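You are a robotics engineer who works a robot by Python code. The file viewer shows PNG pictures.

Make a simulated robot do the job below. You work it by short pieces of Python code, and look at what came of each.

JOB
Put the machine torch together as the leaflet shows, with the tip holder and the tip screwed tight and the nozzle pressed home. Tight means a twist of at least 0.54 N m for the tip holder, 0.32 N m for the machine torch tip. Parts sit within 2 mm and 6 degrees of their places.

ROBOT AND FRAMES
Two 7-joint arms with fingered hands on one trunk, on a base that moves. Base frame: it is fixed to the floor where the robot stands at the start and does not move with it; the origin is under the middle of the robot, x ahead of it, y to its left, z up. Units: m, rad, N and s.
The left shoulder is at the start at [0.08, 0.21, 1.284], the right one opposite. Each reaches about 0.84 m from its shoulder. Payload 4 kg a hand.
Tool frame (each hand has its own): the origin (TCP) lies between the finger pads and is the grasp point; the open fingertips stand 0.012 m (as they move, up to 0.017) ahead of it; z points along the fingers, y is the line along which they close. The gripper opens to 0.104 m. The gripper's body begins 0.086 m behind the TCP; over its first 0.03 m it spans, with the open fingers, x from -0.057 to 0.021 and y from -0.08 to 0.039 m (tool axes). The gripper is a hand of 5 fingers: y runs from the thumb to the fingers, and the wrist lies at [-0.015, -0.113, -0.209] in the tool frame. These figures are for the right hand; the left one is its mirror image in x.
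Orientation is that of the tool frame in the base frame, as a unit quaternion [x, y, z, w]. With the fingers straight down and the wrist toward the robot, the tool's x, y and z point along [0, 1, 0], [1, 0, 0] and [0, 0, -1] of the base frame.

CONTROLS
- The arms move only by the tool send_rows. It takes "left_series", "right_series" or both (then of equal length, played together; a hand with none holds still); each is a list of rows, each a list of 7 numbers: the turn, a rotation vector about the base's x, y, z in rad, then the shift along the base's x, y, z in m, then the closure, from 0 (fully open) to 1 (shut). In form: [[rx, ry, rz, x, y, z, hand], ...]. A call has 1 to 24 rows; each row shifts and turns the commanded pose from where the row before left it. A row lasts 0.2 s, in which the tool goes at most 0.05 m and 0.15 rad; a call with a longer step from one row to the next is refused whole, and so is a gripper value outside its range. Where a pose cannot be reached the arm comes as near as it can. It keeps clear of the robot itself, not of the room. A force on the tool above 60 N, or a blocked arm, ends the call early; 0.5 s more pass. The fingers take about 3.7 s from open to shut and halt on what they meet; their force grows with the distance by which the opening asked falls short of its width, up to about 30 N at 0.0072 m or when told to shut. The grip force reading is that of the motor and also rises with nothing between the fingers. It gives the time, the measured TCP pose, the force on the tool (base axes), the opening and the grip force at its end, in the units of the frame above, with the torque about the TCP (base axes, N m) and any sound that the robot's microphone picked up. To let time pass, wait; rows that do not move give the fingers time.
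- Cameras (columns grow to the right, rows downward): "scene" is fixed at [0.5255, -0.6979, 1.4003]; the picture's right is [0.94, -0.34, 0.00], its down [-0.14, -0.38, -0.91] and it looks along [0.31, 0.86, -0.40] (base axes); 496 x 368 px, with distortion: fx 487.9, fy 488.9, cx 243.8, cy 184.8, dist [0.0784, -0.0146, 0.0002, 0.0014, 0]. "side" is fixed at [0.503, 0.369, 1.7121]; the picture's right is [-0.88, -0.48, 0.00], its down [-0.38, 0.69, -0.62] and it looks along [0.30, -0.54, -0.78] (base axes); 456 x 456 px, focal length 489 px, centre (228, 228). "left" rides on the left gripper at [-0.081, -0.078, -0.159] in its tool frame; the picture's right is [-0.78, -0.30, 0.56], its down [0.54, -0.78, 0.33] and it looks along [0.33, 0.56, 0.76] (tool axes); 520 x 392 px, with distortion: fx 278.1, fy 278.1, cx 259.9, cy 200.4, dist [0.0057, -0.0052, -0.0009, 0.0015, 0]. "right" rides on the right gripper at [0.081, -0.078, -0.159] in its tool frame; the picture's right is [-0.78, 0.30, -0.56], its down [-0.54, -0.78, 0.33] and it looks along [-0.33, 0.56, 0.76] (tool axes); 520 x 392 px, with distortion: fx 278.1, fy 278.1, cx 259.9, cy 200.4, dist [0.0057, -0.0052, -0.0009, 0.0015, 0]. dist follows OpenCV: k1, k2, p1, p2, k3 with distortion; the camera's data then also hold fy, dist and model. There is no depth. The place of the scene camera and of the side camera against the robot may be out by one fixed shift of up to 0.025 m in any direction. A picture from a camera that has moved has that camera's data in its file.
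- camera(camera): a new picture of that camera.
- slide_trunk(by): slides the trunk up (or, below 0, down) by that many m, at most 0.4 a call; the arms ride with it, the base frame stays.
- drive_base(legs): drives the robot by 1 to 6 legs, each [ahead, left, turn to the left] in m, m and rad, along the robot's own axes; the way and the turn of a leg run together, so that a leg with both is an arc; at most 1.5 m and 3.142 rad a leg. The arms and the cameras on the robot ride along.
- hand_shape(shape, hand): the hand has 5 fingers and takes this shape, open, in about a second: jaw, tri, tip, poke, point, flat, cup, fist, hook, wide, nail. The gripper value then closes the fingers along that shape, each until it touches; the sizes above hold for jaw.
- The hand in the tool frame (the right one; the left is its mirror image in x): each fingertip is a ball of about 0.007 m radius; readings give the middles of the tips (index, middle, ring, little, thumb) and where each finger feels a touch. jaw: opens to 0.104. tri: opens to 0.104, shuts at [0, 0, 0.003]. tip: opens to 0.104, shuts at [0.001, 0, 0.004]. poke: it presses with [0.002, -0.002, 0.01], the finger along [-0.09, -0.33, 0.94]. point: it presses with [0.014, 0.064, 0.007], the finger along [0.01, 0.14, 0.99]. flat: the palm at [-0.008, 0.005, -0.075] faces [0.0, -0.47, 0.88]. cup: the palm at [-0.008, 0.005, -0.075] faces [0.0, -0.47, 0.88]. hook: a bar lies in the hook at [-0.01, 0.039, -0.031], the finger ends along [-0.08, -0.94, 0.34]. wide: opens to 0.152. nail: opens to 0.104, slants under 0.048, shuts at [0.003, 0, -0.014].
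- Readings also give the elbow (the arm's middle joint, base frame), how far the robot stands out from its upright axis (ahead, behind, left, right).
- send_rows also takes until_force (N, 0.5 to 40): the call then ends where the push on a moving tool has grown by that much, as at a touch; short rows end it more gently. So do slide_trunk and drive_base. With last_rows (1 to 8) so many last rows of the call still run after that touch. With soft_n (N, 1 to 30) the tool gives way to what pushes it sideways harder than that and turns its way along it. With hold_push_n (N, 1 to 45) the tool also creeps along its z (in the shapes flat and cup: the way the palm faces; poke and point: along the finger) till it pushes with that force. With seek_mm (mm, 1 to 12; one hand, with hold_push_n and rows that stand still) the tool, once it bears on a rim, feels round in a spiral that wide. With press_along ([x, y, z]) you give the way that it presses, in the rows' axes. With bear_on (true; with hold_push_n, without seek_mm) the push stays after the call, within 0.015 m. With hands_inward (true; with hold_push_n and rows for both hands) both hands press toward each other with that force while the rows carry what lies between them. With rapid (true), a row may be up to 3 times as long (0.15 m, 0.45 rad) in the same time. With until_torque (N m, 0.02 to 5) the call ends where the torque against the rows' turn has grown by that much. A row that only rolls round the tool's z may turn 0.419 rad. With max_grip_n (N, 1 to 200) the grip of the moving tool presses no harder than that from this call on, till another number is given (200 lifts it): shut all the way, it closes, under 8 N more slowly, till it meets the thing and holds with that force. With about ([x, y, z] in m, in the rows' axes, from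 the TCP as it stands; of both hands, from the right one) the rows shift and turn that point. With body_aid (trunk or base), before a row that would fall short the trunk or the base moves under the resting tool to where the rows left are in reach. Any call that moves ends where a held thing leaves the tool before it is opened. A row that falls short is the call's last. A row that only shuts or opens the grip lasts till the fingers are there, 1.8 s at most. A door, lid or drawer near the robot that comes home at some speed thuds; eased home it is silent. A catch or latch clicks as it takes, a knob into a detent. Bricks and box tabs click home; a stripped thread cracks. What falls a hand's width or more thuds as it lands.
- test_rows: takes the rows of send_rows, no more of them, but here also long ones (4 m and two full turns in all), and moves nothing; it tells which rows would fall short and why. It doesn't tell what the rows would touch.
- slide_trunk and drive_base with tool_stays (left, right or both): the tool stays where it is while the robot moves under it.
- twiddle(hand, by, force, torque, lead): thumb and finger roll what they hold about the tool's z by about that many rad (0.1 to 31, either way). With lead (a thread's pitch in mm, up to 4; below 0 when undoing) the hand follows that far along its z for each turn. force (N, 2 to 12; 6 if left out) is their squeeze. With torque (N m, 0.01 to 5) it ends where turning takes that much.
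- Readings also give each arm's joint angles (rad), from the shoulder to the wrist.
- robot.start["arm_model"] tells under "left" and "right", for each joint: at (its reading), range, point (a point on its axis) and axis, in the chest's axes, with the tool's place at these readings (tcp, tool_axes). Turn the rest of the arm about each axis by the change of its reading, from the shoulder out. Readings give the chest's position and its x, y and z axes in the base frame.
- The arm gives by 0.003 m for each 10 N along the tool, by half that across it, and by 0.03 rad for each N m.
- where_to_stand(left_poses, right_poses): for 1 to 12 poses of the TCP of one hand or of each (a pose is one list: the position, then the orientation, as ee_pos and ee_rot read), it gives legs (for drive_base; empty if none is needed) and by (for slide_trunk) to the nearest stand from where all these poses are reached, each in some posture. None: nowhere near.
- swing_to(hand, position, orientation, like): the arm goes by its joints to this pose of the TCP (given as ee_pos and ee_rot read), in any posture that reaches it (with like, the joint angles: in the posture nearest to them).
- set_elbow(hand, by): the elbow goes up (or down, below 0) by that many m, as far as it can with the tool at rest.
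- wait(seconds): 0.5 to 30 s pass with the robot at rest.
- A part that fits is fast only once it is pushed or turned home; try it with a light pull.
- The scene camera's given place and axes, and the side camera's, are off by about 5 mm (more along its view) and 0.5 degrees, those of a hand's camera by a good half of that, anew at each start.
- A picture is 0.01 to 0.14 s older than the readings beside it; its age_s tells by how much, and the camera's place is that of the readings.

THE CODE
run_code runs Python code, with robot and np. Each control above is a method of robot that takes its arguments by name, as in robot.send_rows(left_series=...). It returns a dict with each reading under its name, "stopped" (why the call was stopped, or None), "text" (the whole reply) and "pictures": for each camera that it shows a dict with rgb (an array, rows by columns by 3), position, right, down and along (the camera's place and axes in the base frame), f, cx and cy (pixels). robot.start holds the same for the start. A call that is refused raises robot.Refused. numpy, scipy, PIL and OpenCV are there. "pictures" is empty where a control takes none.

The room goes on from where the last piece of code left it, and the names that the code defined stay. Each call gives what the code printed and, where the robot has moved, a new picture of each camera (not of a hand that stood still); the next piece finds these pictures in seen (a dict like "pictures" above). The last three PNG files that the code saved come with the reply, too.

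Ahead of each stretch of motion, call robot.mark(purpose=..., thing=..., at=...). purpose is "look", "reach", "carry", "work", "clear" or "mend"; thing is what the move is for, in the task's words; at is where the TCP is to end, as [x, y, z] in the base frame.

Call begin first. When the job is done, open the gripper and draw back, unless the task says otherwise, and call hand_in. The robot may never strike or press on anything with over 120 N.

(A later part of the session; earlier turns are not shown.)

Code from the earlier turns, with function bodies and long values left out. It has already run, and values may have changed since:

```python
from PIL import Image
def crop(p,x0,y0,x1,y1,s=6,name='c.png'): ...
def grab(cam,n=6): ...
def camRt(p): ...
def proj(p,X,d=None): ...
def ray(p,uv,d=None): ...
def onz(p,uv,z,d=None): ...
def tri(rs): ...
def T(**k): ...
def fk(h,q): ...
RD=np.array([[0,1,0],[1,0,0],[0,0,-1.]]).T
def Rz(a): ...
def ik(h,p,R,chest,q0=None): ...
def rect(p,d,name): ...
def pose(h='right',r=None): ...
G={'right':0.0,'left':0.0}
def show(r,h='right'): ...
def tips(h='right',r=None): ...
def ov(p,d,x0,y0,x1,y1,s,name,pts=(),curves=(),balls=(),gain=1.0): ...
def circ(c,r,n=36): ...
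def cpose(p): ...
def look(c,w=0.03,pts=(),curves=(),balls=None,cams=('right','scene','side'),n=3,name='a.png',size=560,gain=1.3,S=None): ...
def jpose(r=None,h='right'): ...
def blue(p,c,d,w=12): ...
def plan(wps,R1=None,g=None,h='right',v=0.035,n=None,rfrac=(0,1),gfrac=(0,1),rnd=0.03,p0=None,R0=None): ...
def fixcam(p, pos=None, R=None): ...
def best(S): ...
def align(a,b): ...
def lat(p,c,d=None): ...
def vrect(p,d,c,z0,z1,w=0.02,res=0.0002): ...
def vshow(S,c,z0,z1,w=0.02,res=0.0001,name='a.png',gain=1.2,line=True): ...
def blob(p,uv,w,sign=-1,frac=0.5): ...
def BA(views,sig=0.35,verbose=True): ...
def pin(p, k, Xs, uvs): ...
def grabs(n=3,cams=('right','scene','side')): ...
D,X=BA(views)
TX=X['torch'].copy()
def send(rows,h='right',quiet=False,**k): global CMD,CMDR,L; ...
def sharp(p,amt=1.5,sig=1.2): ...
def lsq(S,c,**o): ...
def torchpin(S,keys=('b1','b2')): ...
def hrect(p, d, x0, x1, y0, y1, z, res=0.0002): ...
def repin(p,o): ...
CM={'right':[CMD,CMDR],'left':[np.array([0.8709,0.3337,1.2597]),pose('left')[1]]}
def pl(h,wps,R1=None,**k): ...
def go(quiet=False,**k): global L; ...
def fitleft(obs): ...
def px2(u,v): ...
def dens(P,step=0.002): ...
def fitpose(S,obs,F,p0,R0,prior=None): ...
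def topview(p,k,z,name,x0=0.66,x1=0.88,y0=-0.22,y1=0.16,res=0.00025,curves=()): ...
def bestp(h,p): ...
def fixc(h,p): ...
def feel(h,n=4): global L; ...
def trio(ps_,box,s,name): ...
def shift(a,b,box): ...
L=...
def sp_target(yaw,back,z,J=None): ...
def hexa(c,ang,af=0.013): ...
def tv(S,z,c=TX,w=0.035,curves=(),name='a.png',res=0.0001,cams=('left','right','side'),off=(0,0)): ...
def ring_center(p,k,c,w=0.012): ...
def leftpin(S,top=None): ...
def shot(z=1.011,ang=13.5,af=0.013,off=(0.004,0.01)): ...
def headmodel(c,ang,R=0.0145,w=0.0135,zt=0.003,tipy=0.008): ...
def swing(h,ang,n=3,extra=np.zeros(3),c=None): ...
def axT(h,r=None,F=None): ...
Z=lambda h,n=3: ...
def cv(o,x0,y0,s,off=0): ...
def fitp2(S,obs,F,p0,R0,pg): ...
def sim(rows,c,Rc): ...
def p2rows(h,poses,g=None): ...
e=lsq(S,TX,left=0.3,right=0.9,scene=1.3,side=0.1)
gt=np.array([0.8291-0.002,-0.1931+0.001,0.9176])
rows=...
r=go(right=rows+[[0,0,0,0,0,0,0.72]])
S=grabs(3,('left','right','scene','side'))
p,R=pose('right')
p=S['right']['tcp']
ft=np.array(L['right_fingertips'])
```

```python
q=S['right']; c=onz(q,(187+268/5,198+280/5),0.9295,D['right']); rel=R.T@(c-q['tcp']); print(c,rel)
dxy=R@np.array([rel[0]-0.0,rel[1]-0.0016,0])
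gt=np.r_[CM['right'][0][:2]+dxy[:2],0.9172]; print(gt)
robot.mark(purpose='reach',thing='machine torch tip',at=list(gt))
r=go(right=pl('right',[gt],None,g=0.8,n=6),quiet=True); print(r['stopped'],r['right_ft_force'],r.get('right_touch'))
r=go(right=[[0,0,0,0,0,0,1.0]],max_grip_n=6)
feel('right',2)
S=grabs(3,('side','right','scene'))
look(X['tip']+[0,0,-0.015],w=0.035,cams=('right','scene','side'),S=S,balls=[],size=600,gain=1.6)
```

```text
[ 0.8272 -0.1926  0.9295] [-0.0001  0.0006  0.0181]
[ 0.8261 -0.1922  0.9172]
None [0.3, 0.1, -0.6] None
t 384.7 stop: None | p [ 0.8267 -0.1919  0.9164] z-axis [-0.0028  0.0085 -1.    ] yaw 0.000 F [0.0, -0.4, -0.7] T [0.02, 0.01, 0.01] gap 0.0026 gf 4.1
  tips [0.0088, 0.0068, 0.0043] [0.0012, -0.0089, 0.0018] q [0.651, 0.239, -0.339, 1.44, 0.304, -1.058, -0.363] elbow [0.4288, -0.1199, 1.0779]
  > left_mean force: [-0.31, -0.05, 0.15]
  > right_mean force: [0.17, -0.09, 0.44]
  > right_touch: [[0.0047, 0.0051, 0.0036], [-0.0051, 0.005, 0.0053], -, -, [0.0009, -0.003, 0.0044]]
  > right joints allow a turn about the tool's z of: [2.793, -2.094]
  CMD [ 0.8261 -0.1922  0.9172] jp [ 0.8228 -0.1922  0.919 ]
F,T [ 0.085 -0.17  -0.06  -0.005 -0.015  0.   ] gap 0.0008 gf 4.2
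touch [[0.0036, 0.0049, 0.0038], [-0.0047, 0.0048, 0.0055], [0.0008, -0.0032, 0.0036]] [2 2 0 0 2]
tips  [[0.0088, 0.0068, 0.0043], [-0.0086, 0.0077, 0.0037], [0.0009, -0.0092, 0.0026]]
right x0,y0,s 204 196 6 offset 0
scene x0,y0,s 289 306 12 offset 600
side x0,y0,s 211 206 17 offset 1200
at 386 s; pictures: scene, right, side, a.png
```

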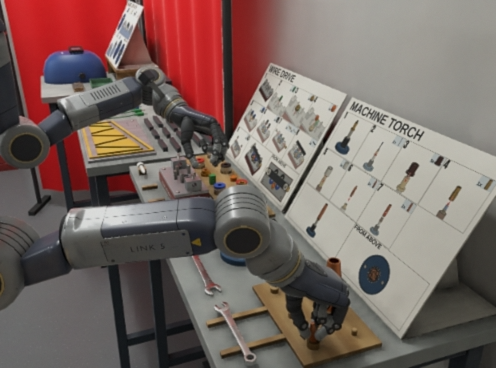

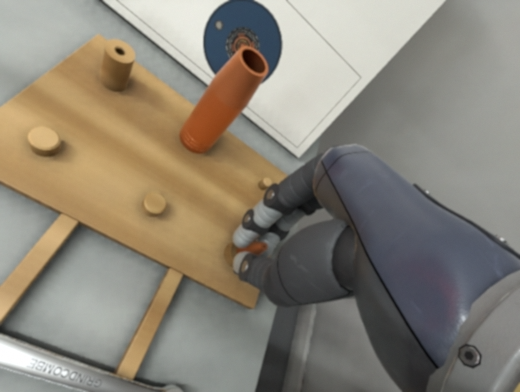

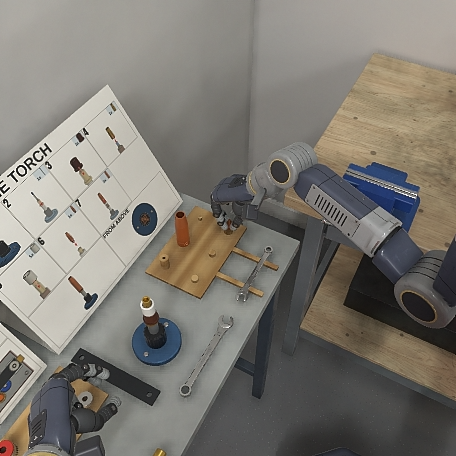

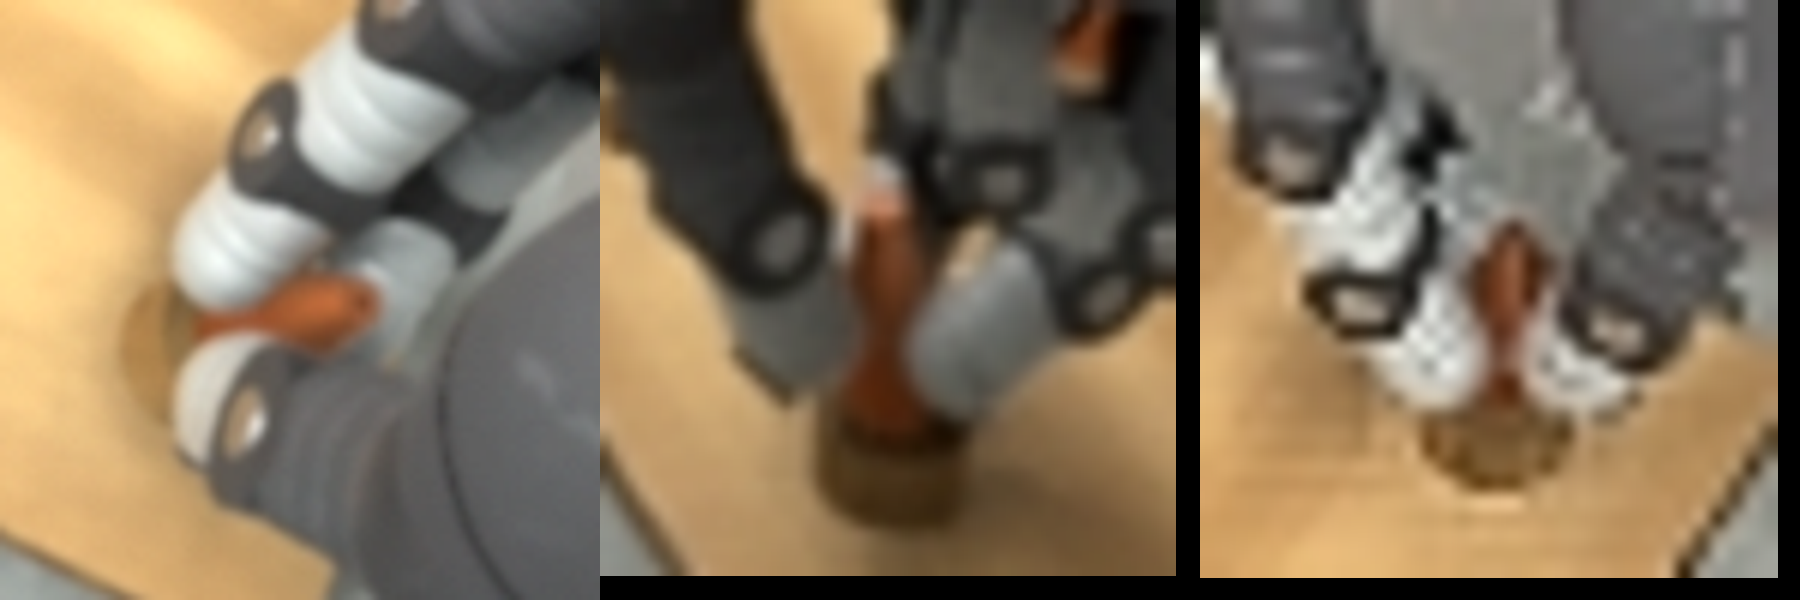

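```python
robot.mark(purpose='carry',thing='machine torch tip',at=[TX[0],TX[1],1.06])
r=go(right=[[0,0,0,0,0,z,1.0] for z in (0.002,0.004,0.006,0.006)],quiet=True,until_force=4); print(r['stopped'],r['right_ft_force'],r['right_touch'],r['right_finger_force'])
assert not r['stopped'] and all(r['right_touch'][i] for i in (0,1,4))
hv=np.r_[TX[:2]-0.0016*np.array([np.cos(0.75),np.sin(0.75)])+[-0.0006,0.001],1.071]
rows=pl('right',[[0.825,-0.19,0.99],[0.822,-0.06,1.085],[hv[0],hv[1],1.092],hv],Rz(0.75)@RD,n=20,rfrac=(0.15,0.9))
r=go(right=rows+Z('right',1))
S=grabs(5,('left','right','scene','side')); S=torchpin(S)
vshow({k:sharp(S[k],1) for k in S},TX,1.015,1.095,w=0.022,res=0.0001,name='a.png',gain=1.3)
```

```text
None [0.5, -0.7, 0.2] [[0.0043, 0.0054, 0.0042], [-0.0046, 0.0046, 0.0055], None, None, [0.0013, -0.0027, 0.0037]] 4.4
t 391.3 stop: None | p [0.8201 0.0897 1.0709] z-axis [-0.0092  0.004  -0.9999] yaw 0.746 F [-1.2, -0.1, -0.4] T [0.02, -0.03, -0.02] gap 0.0008 gf 4.1
  tips [0.0088, 0.0068, 0.0043] [-0.0001, -0.0087, 0.0032] q [0.218, 0.564, -0.602, 1.658, 0.517, -1.48, -0.211] elbow [0.5273, -0.1242, 1.1139]
  > right_touch: [[0.0035, 0.0046, 0.0039], [-0.0049, 0.0058, 0.0067], -, -, [0.0008, -0.003, 0.0037]]
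  > right joints allow a turn about the tool's z of: [1.571, -2.793]
  CMD [0.8188 0.0901 1.071 ] jp [0.8171 0.0898 1.0727]
pin shift [ 0.0011 -0.0004  0.0002]
left lateral [-0.891  -0.4541] centre px 220
right lateral [-0.0277 -0.9996] centre px 660
scene lateral [ 0.9411 -0.3382] centre px 1100
side lateral [-0.6788 -0.7343] centre px 1540
at 391 s; pictures: scene, right, side, a.png
```

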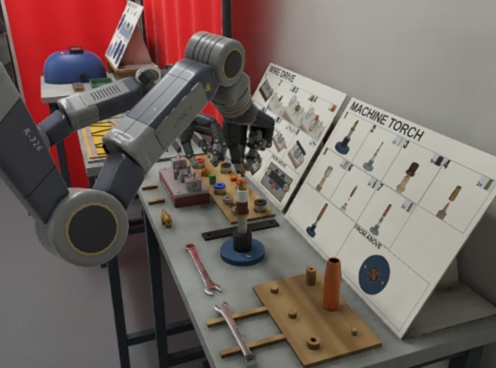

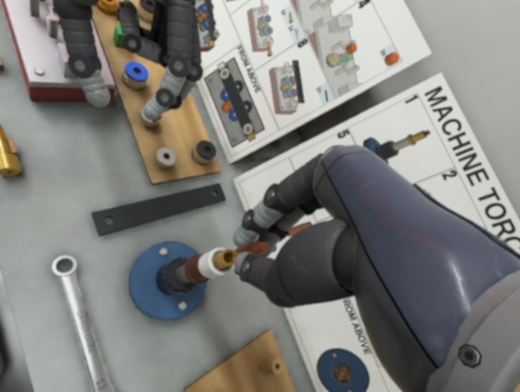

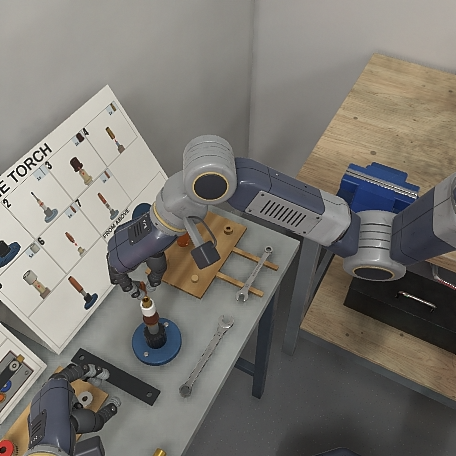

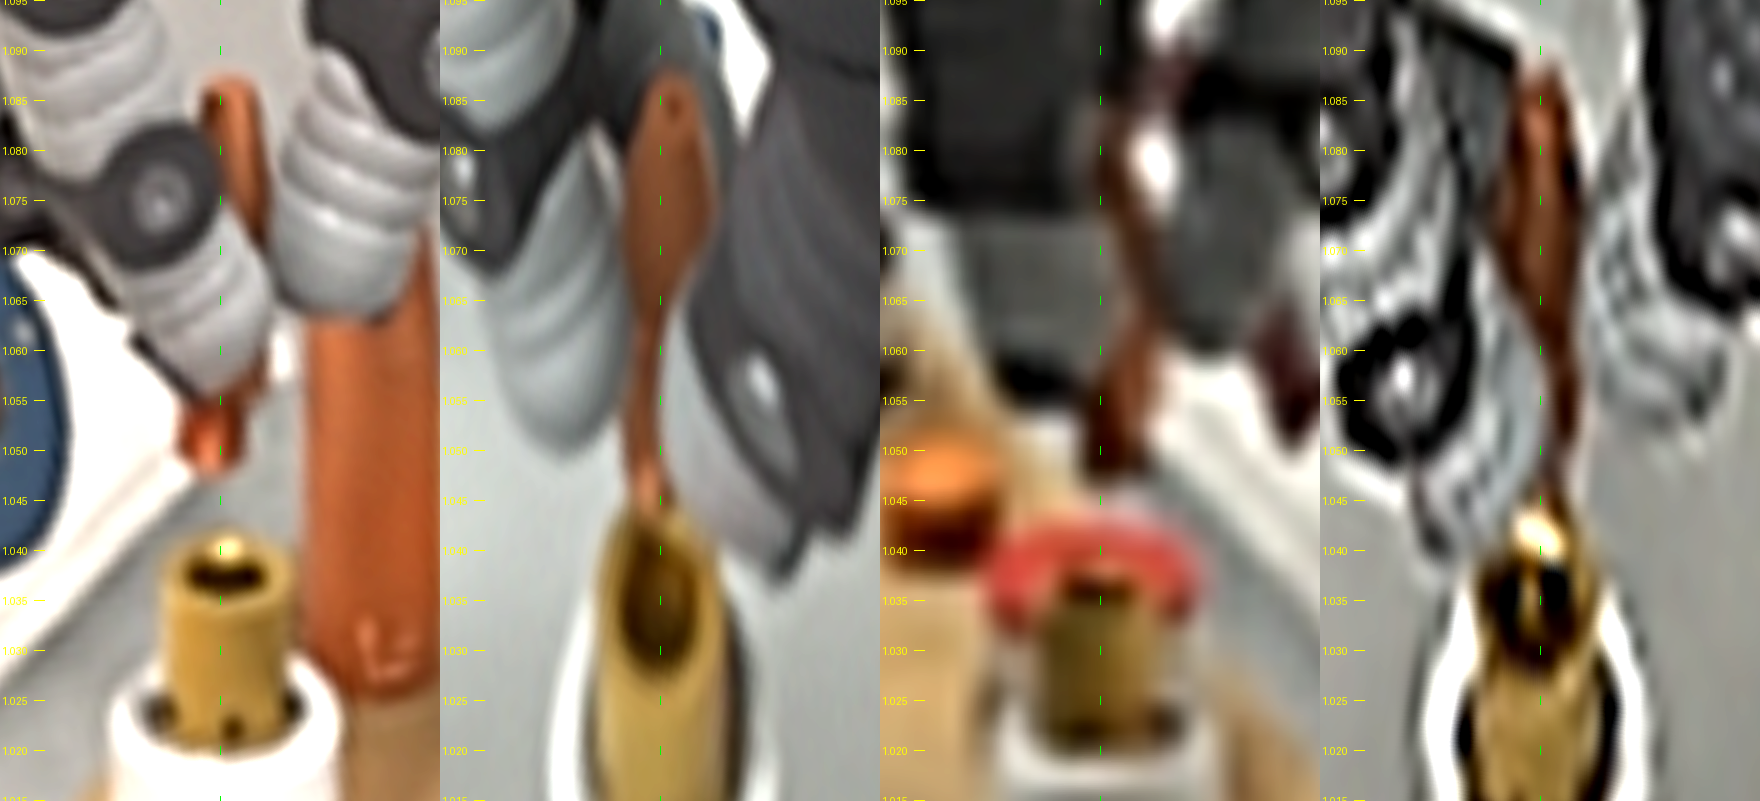

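```python
w=np.array([-0.041,0.029,0])*0.75
# stub bottom lies 0.0235 under the TCP
db=np.cross(w,[0,0,-0.0235]); sh=-np.array([0.00175,0.0001,0])-db; print(sh)
rows=[[*(w/2),sh[0]/2,sh[1]/2,-0.004,1.0]]*2
r=go(right=rows+Z('right',1),quiet=True)
S=grabs(5,('left','right','scene','side')); S=torchpin(S)
vshow({k:sharp(S[k],1) for k in S},TX,1.025,1.085,w=0.016,res=0.00007,name='a.png',gain=1.3)
```

```text
[-0.0012  0.0006  0.    ]
pin shift [-0.0002 -0.0009  0.0001]
left lateral [-0.8917 -0.4527] centre px 229
right lateral [-0.0796 -0.9968] centre px 687
scene lateral [ 0.9411 -0.3382] centre px 1145
side lateral [-0.6788 -0.7343] centre px 1603
at 392 s; pictures: scene, right, side, a.png
```

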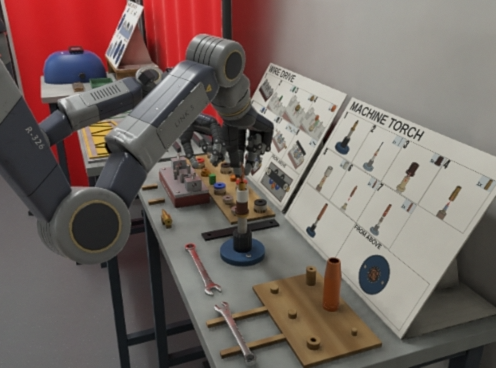

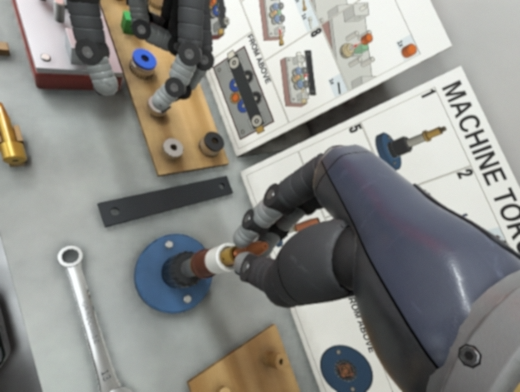

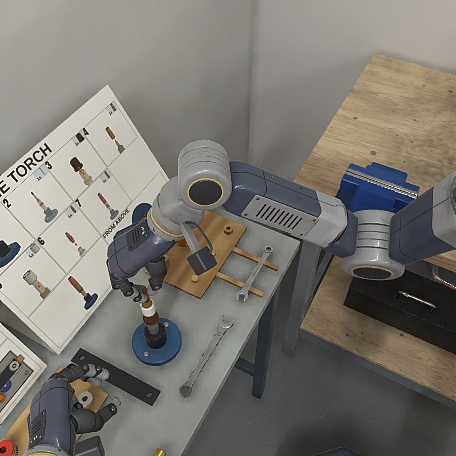

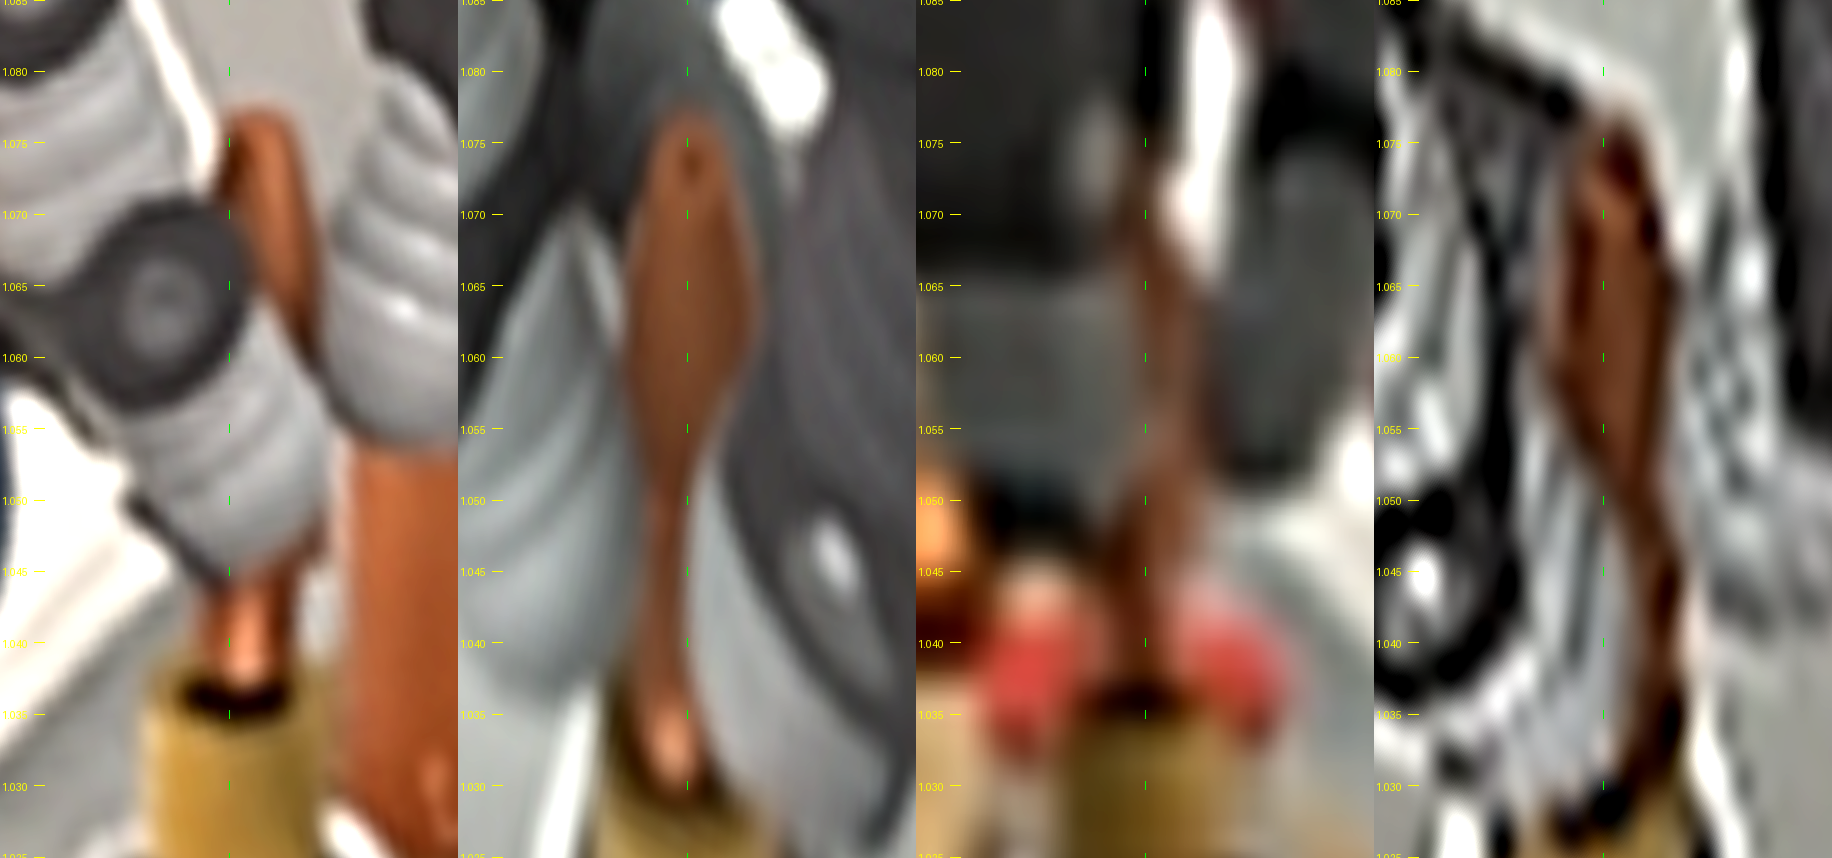

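```python
w=np.array([-0.012,0.012,0]); db=np.cross(w,[0,0,-0.0235]); sh=np.array([0.00055,-0.0004,0])-db
rows=[[*w,sh[0],sh[1],-0.0003,1.0]]+[[0,0,0,0,0,-0.001,1.0]]*9
r=go(right=rows,until_force=2)
feel('right',1)
S=grabs(5,('left','right','scene','side')); S=torchpin(S)
vshow({k:sharp(S[k],1) for k in S},TX,1.025,1.085,w=0.016,res=0.00007,name='a.png',gain=1.3)
```

```text
t 393.8 stop: stopped in row 5 (right hand): the force on the tool changed by as much as was asked; the commanded pose now lies on the row's line, as far along as the tool got | p [0.8183 0.091  1.0604] z-axis [-0.0419 -0.0363 -0.9985] yaw 0.752 F [0.7, -0.8, 1.2] T [-0.01, -0.05, 0.01] gap 0.0009 gf 4.1
  tips [0.0088, 0.0068, 0.0043] [-0.0001, -0.0087, 0.0032] q [0.199, 0.579, -0.616, 1.616, 0.501, -1.496, -0.206] elbow [0.5354, -0.1224, 1.115]
  > right_touch: [[0.0035, 0.0052, 0.0043], [-0.0049, 0.0058, 0.0057], -, -, [0.0005, -0.0029, 0.0048]]
  > right joints allow a turn about the tool's z of: [1.571, -2.269]
  > stopped in row 5 (right hand): the force on the tool changed by as much as was asked; the commanded pose now lies on the row's line, as far along as the tool got
  CMD [0.8184 0.0906 1.0604] jp [0.8161 0.0908 1.0607]
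F,T [ 1.4  -0.83 -0.24  0.02 -0.03 -0.01] gap 0.0009 gf 4.2
touch [[0.0031, 0.0044, 0.0041], [-0.0053, 0.0066, 0.0068], [0.0003, -0.0028, 0.0046]] [1 1 0 0 1]
tips  [[0.0088, 0.0068, 0.0043], [-0.0089, 0.0083, 0.004], [-0.0001, -0.0087, 0.0032]]
pin shift [-0.0003 -0.0018  0.0002]
left lateral [-0.892  -0.4521] centre px 229
right lateral [-0.0958 -0.9954] centre px 687
scene lateral [ 0.9411 -0.3382] centre px 1145
side lateral [-0.6788 -0.7343] centre px 1603
at 394 s; pictures: scene, right, side, a.png
```

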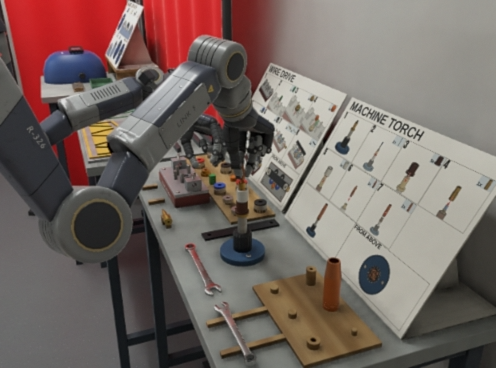

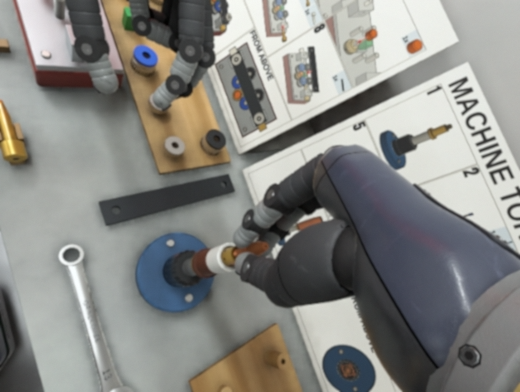

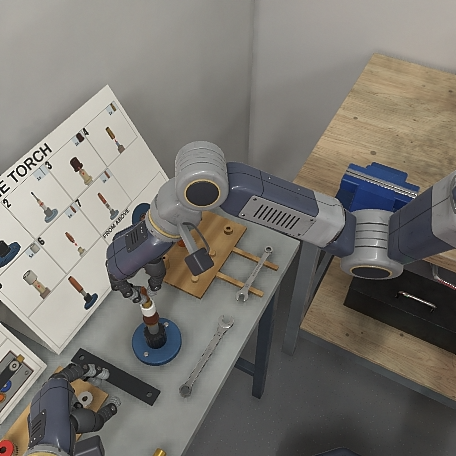

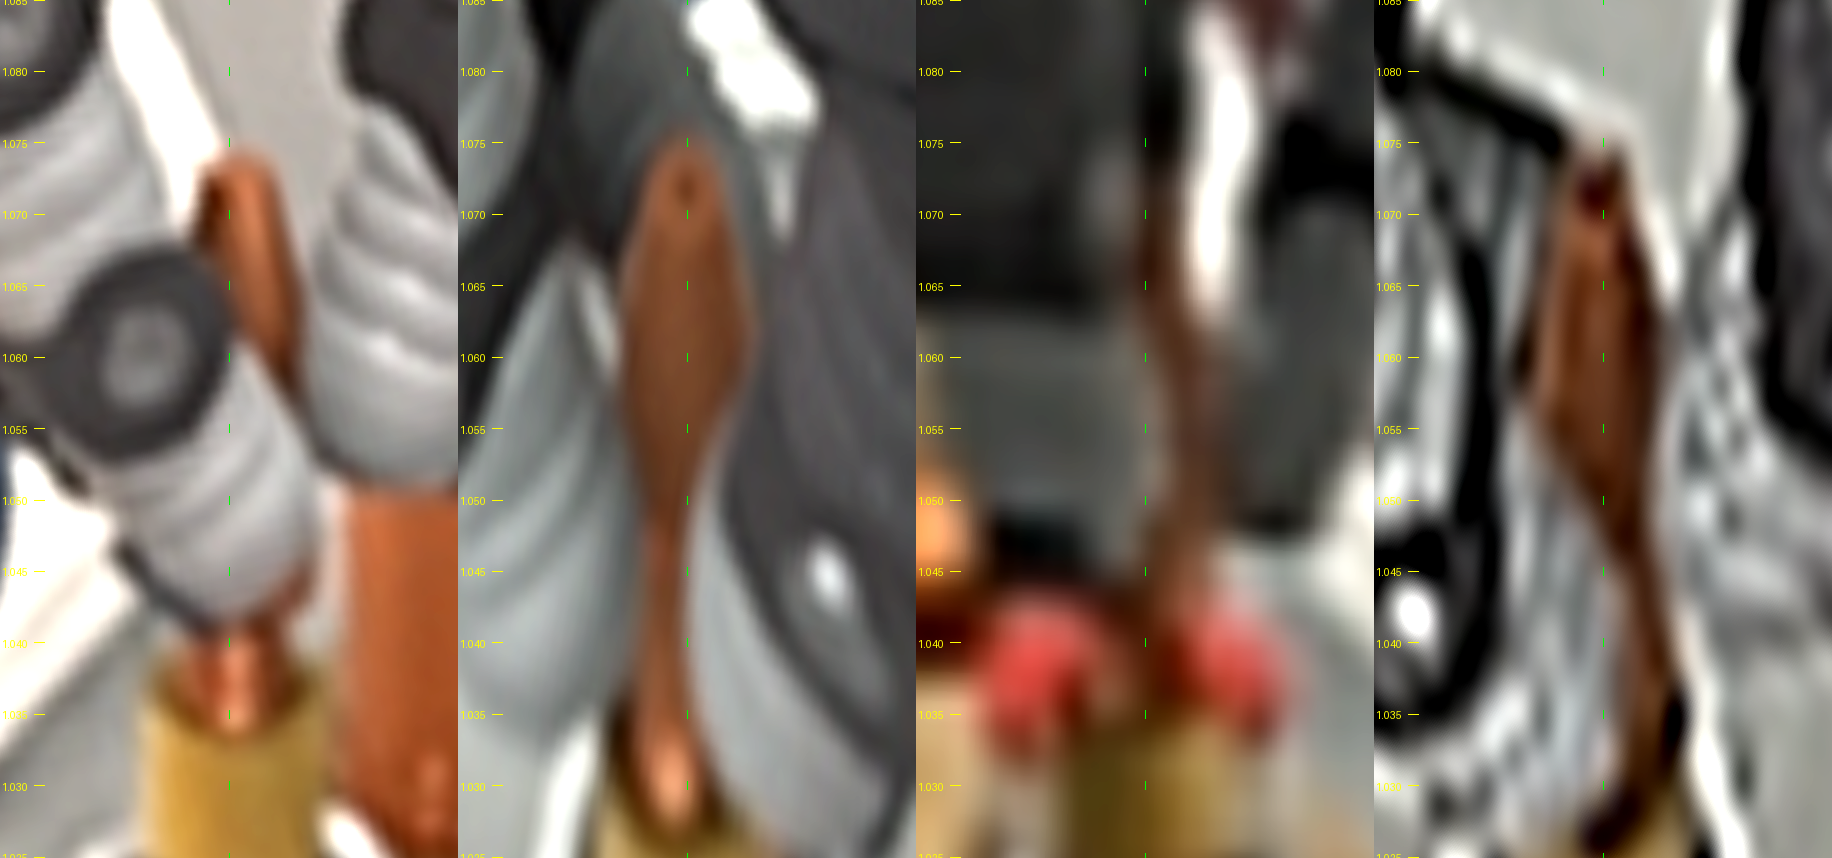

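```python
TC=np.array([0.8195,0.0913,0])
robot.mark(purpose='work',thing='machine torch tip',at=[TX[0],TX[1],1.059])
rows=[[0,0,0,0.0002,-0.0001,0,1.0]]+Z('right',1)+swing('right',-1.45,12,c=TC)
r=go(right=rows,hold_push_n=2,press_along=[0,0,-1])
feel('right',1)
S=grabs(5,('left','right','scene','side')); S=torchpin(S)
vshow({k:sharp(S[k],1) for k in S},TX,1.025,1.085,w=0.016,res=0.00007,name='a.png',gain=1.3)
```

```text
t 397.5 stop: None | p [0.8196 0.0942 1.0586] z-axis [-0.0412  0.0316 -0.9987] yaw -0.699 F [2.1, 0.9, 0.9] T [0.0, -0.02, 0.02] gap 0.0006 gf 6.0
  tips [0.0075, 0.0064, 0.0041] [-0.0001, -0.0074, 0.003] q [-0.244, 0.658, -0.524, 1.461, -0.29, -1.922, 1.269] elbow [0.5592, -0.0528, 1.1272]
  > right_touch: [[0.0039, 0.0042, 0.0035], [-0.0044, 0.0057, 0.0077], -, -, [0.0007, -0.0031, 0.004]]
  > right joints allow a turn about the tool's z of: [0.175, -4.189]
  CMD [0.8189 0.0922 1.0586] jp [0.8176 0.0926 1.0608]
F,T [ 1.45  0.4   1.91 -0.03 -0.03 -0.01] gap 0.0006 gf 5.4
touch [[0.0046, 0.0052, 0.0044], [-0.0041, 0.0061, 0.0078], [0.0011, -0.0031, 0.0038]] [1 1 0 0 1]
tips  [[0.0075, 0.0064, 0.0041], [-0.0076, 0.0087, 0.0048], [-0.0001, -0.0074, 0.003]]
pin shift [ 0.0016 -0.0021  0.0005]
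left lateral [-0.8921 -0.4519] centre px 229
right lateral [-0.9997 -0.0255] centre px 687
scene lateral [ 0.9411 -0.3382] centre px 1145
side lateral [-0.6788 -0.7343] centre px 1603
at 398 s; pictures: scene, right, side, a.png
```

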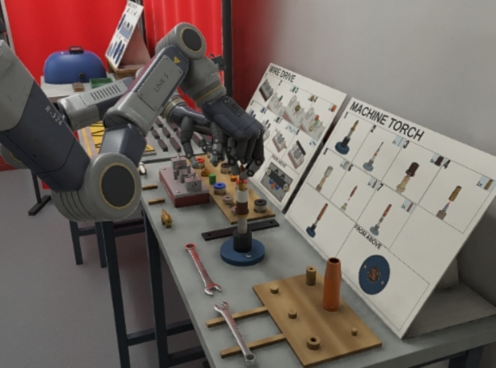

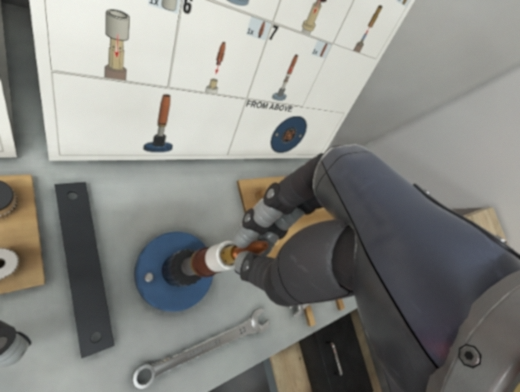

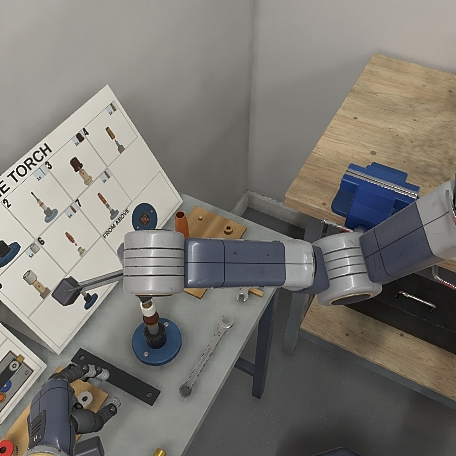

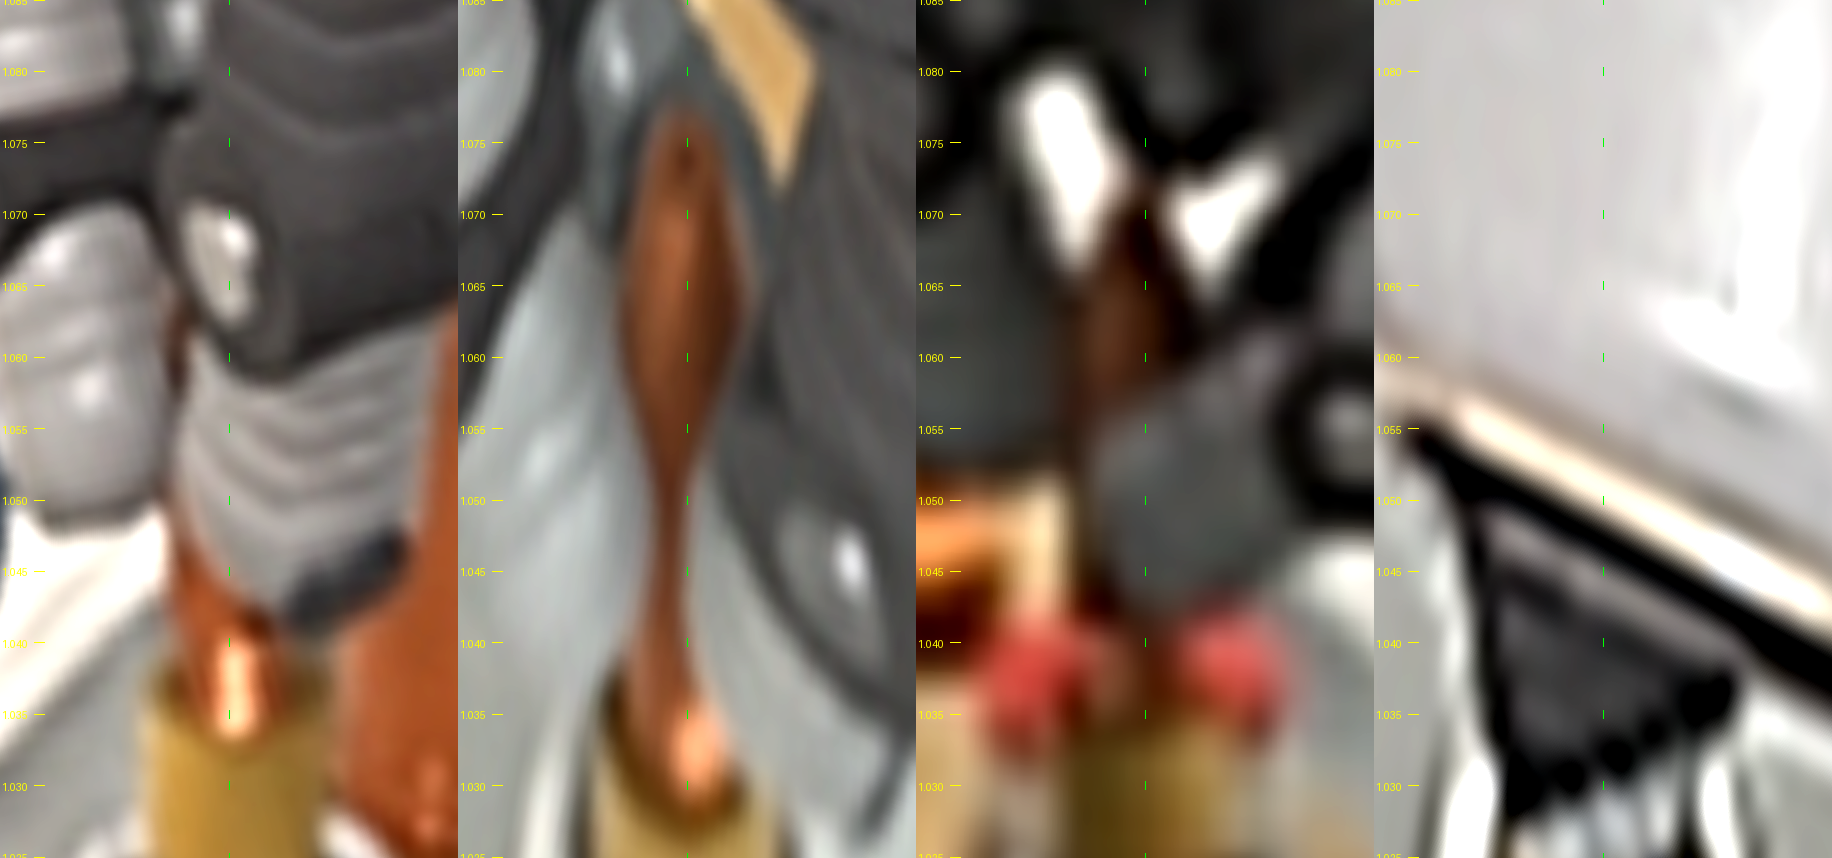

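```python
Sa=S
r=go(right=[[0,0,0,0,0,0.001,1.0]]*3+Z('right',3))
S=grabs(5,('left','right'))
vshow({'left':sharp(Sa['left'],1),'right':sharp(Sa['right'],1)},TX,1.025,1.085,w=0.016,res=0.00007,name='a.png',gain=1.3)
S=torchpin(S)
vshow({k:sharp(S[k],1) for k in S},TX,1.025,1.085,w=0.016,res=0.00007,name='b.png',gain=1.3)
Image.fromarray(np.hstack([np.array(Image.open('a.png')),np.array(Image.open('b.png'))])).save('c.png')
import os; os.remove('a.png'); os.remove('b.png')
```

```text
t 399.3 stop: None | p [0.8201 0.0934 1.0598] z-axis [-0.0466  0.0334 -0.9984] yaw -0.695 F [1.3, -1.1, -5.3] T [0.02, 0.03, 0.06] gap 0.0 gf 6.2
  tips [0.0093, 0.0067, 0.0042] [-0.0001, -0.0074, 0.003] q [-0.244, 0.661, -0.522, 1.463, -0.286, -1.925, 1.264] elbow [0.5581, -0.0494, 1.1266]
  > left_mean force: [-0.13, 0.23, 0.03]
  > right_mean force: [0.58, 0.2, -4.8]
  > right_touch: [[0.0047, 0.0058, 0.0052], [-0.0038, 0.0053, 0.0085], -, -, [-0.0003, -0.0022, 0.004]]
  > right joints allow a turn about the tool's z of: [0.175, -4.189]
  CMD [0.8189 0.0922 1.0616] jp [0.8178 0.094  1.0626]
left lateral [-0.8921 -0.4519] centre px 229
right lateral [-0.9997 -0.0255] centre px 687
pin shift [ 0.003   0.001  -0.0005]
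left lateral [-0.8926 -0.4508] centre px 229
right lateral [-1.      0.0034] centre px 687
at 399 s; pictures: scene, side, c.png
```

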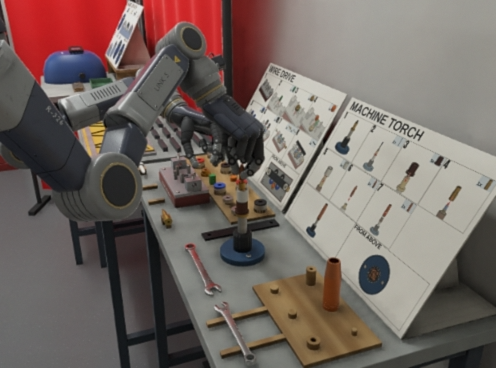

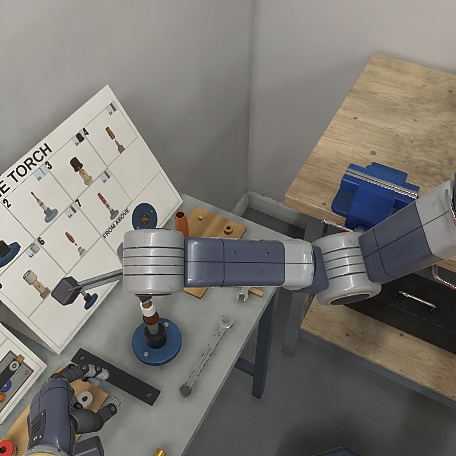

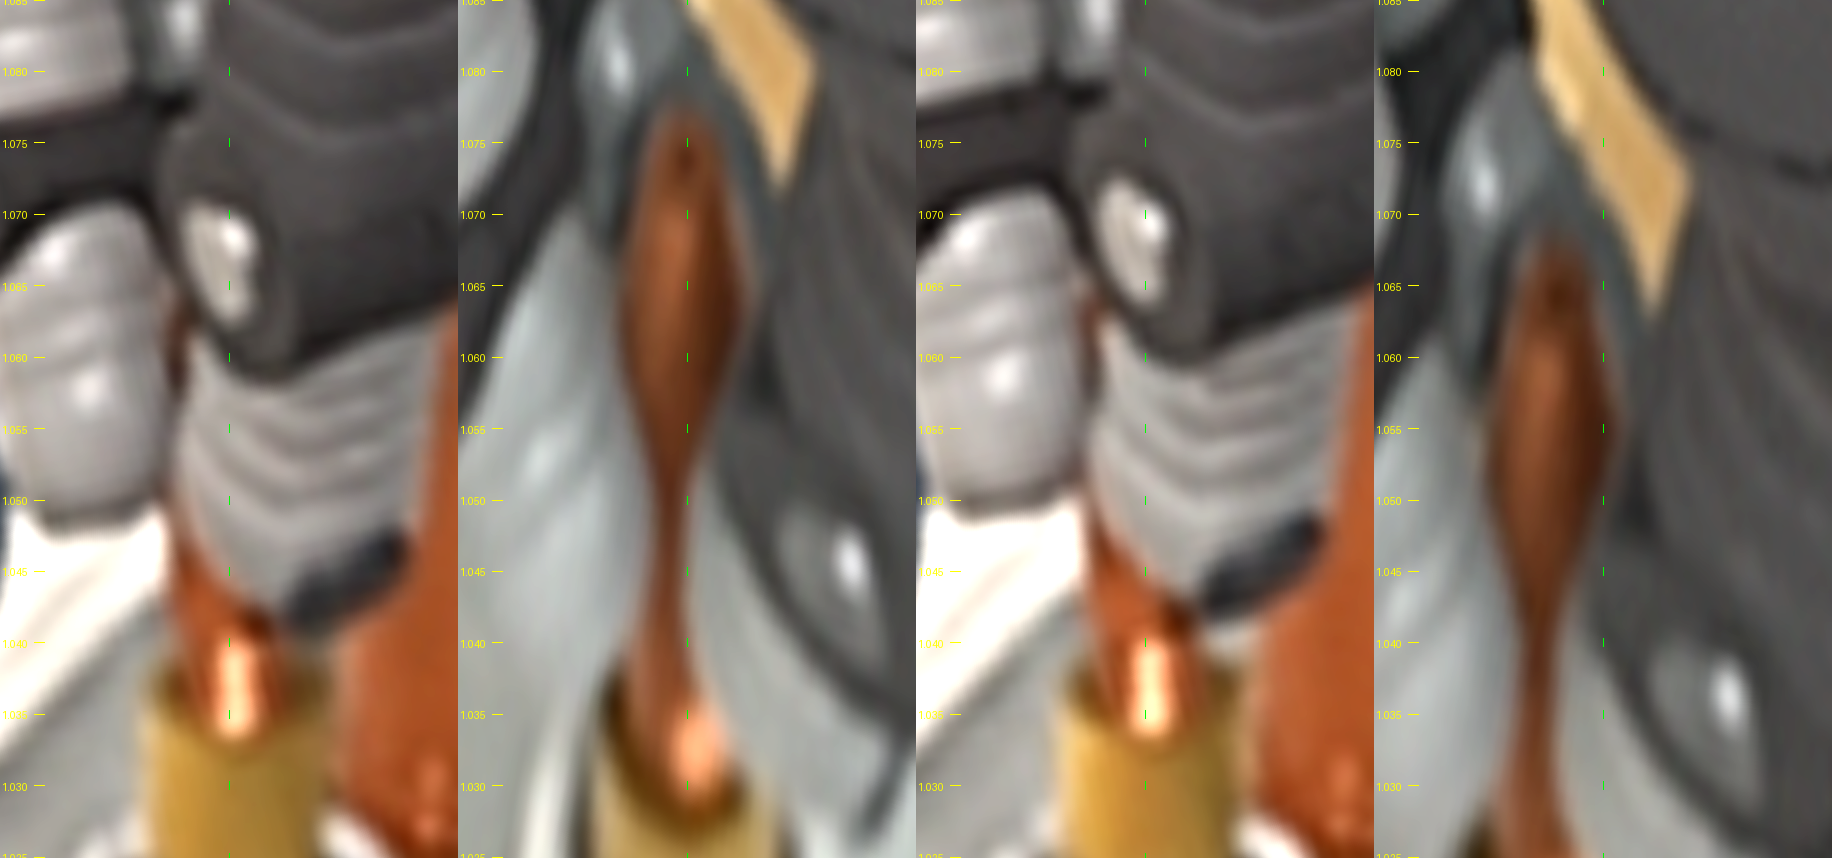

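```python
robot.mark(purpose='reach',thing='machine torch tip',at=[0.8197,0.0905,1.0605])
r=go(right=[[0,0,0,0,0,-0.001,0.75]],quiet=True,max_grip_n=200); print(r['right_finger_gap'],r.get('right_touch'),r['right_ft_force'])
r=go(right=pl('right',[[0.8197,0.0905,1.086]],Rz(0.3)@RD,g=0.4,n=12),quiet=True)
L=r=robot.hand_shape(shape='tip',hand='right'); G['right']=0.0; print(r['right_fingertips'],r.get('right_touch'))
r=go(right=pl('right',[[0.8197,0.0905,1.0605]],None,g=0.8,n=13)+[[0,0,0,0,0,0,0.8]]*2)
print(r['right_fingertips'])
S=grabs(5,('left','right','scene','side')); S['right']=fixc('right',S['right']); S=torchpin(S)
vshow({k:sharp(S[k],1) for k in S},TX,1.025,1.085,w=0.024,res=0.0001,name='a.png',gain=1.3)
```

```text
0.0278 None [-0.4, -1.0, 0.1]
[[0.0012, 0.0563, 0.0024], [-0.0092, -0.0039, -0.0447], [-0.025, -0.0074, -0.0547], [-0.0361, -0.0077, -0.0608], [0.0001, -0.0597, 0.0028]] None
t 409.9 stop: None | p [0.8196 0.0908 1.0608] z-axis [-0.0068  0.0076 -0.9999] yaw 0.297 F [-0.3, -0.3, -0.3] T [0.03, -0.02, 0.0] gap 0.0202 gf 0.1
  tips [-0.0005, 0.0168, 0.005] [-0.0004, -0.0187, 0.0021] q [0.079, 0.478, -0.571, 1.719, 0.126, -1.487, 0.258] elbow [0.5142, -0.101, 1.0996]
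  > left_mean force: [0.3, -0.29, 0.6]
  > right_mean force: [-0.43, 0.51, 0.18]
  > right joints allow a turn about the tool's z of: [1.222, -3.316]
  CMD [0.8197 0.0905 1.0605] jp [0.8157 0.0912 1.0619]
[[-0.0005, 0.0168, 0.005], [-0.009, -0.004, -0.047], [-0.025, -0.0074, -0.0547], [-0.0361, -0.0077, -0.0608], [-0.0004, -0.0187, 0.0021]]
right read [0.8196 0.0908 1.0608] cam [0.8189 0.0903 1.0598] joints [0.8184 0.0902 1.0601]
pin shift [ 0.0009 -0.0013  0.0001]
left lateral [-0.8919 -0.4522] centre px 240
right lateral [-0.4614 -0.8872] centre px 720
scene lateral [ 0.9411 -0.3382] centre px 1200
side lateral [-0.6788 -0.7343] centre px 1680
at 410 s; pictures: scene, right, side, a.png
```

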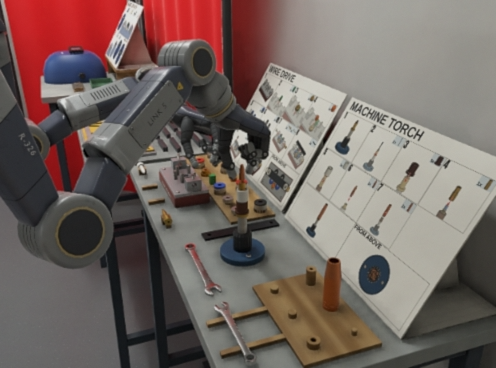

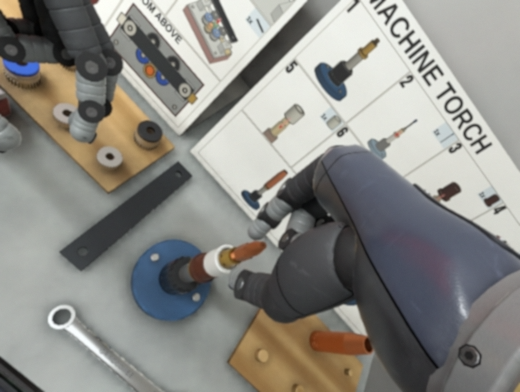

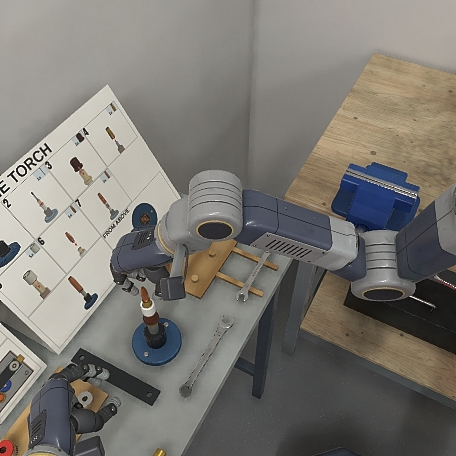

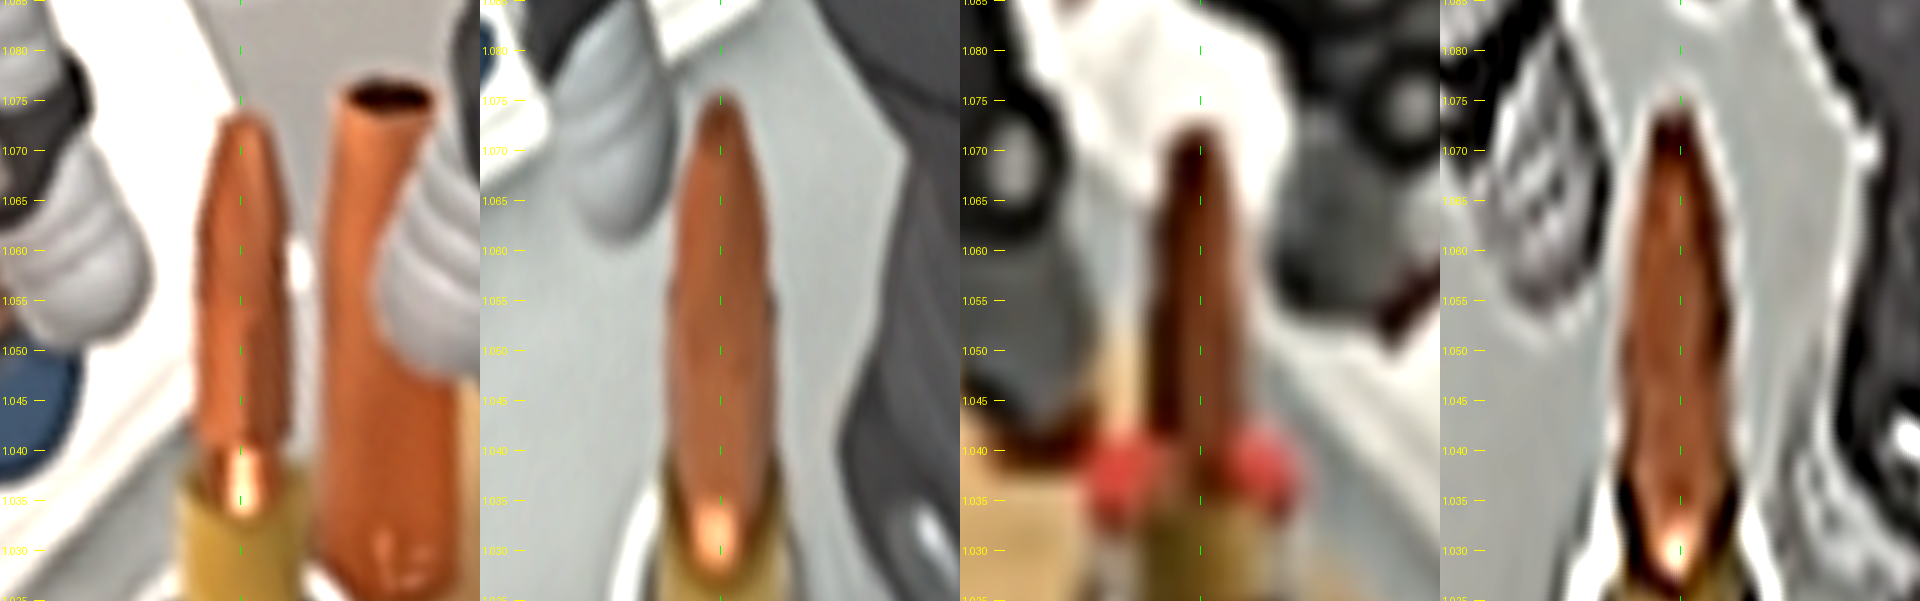

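```python
S1=S
robot.mark(purpose='work',thing='machine torch tip',at=[0.8207,0.091,1.055])
r=go(right=[[0,0,0,0.001,0.0005,0,0.86]],quiet=True)
L=r=robot.twiddle(hand='right',by=12.6,force=5,lead=1.0); show(r); CM['right']=list(pose('right'))
S=grabs(5,('left','right','scene','side')); S=torchpin(S)
vshow({k:sharp(S[k],1) for k in S},TX,1.025,1.085,w=0.024,res=0.0001,name='a.png',gain=1.3)
```

```text
t 444.6 stop: None | p [0.821  0.0925 1.0579] z-axis [-0.0068  0.0076 -0.9999] yaw 0.297 F [0.1, -0.4, 0.9] T [-0.01, 0.04, 0.03] gap 0.0162 gf 0.0
  tips [0.0047, 0.014, 0.0038] [-0.0055, -0.0145, 0.0032] q [0.077, 0.478, -0.571, 1.71, 0.126, -1.478, 0.258] elbow [0.5154, -0.1016, 1.0998]
  > left_mean force: [-0.07, -0.09, -0.07]
  > right_mean force: [-0.46, -0.39, 0.48]
  > fingers rolled: 12.566
  > strokes: 16
pin shift [-0.0002 -0.0012 -0.0007]
left lateral [-0.8918 -0.4525] centre px 240
right lateral [-0.4783 -0.8782] centre px 720
scene lateral [ 0.9411 -0.3382] centre px 1200
side lateral [-0.6788 -0.7343] centre px 1680
at 445 s; pictures: scene, right, side, a.png
```

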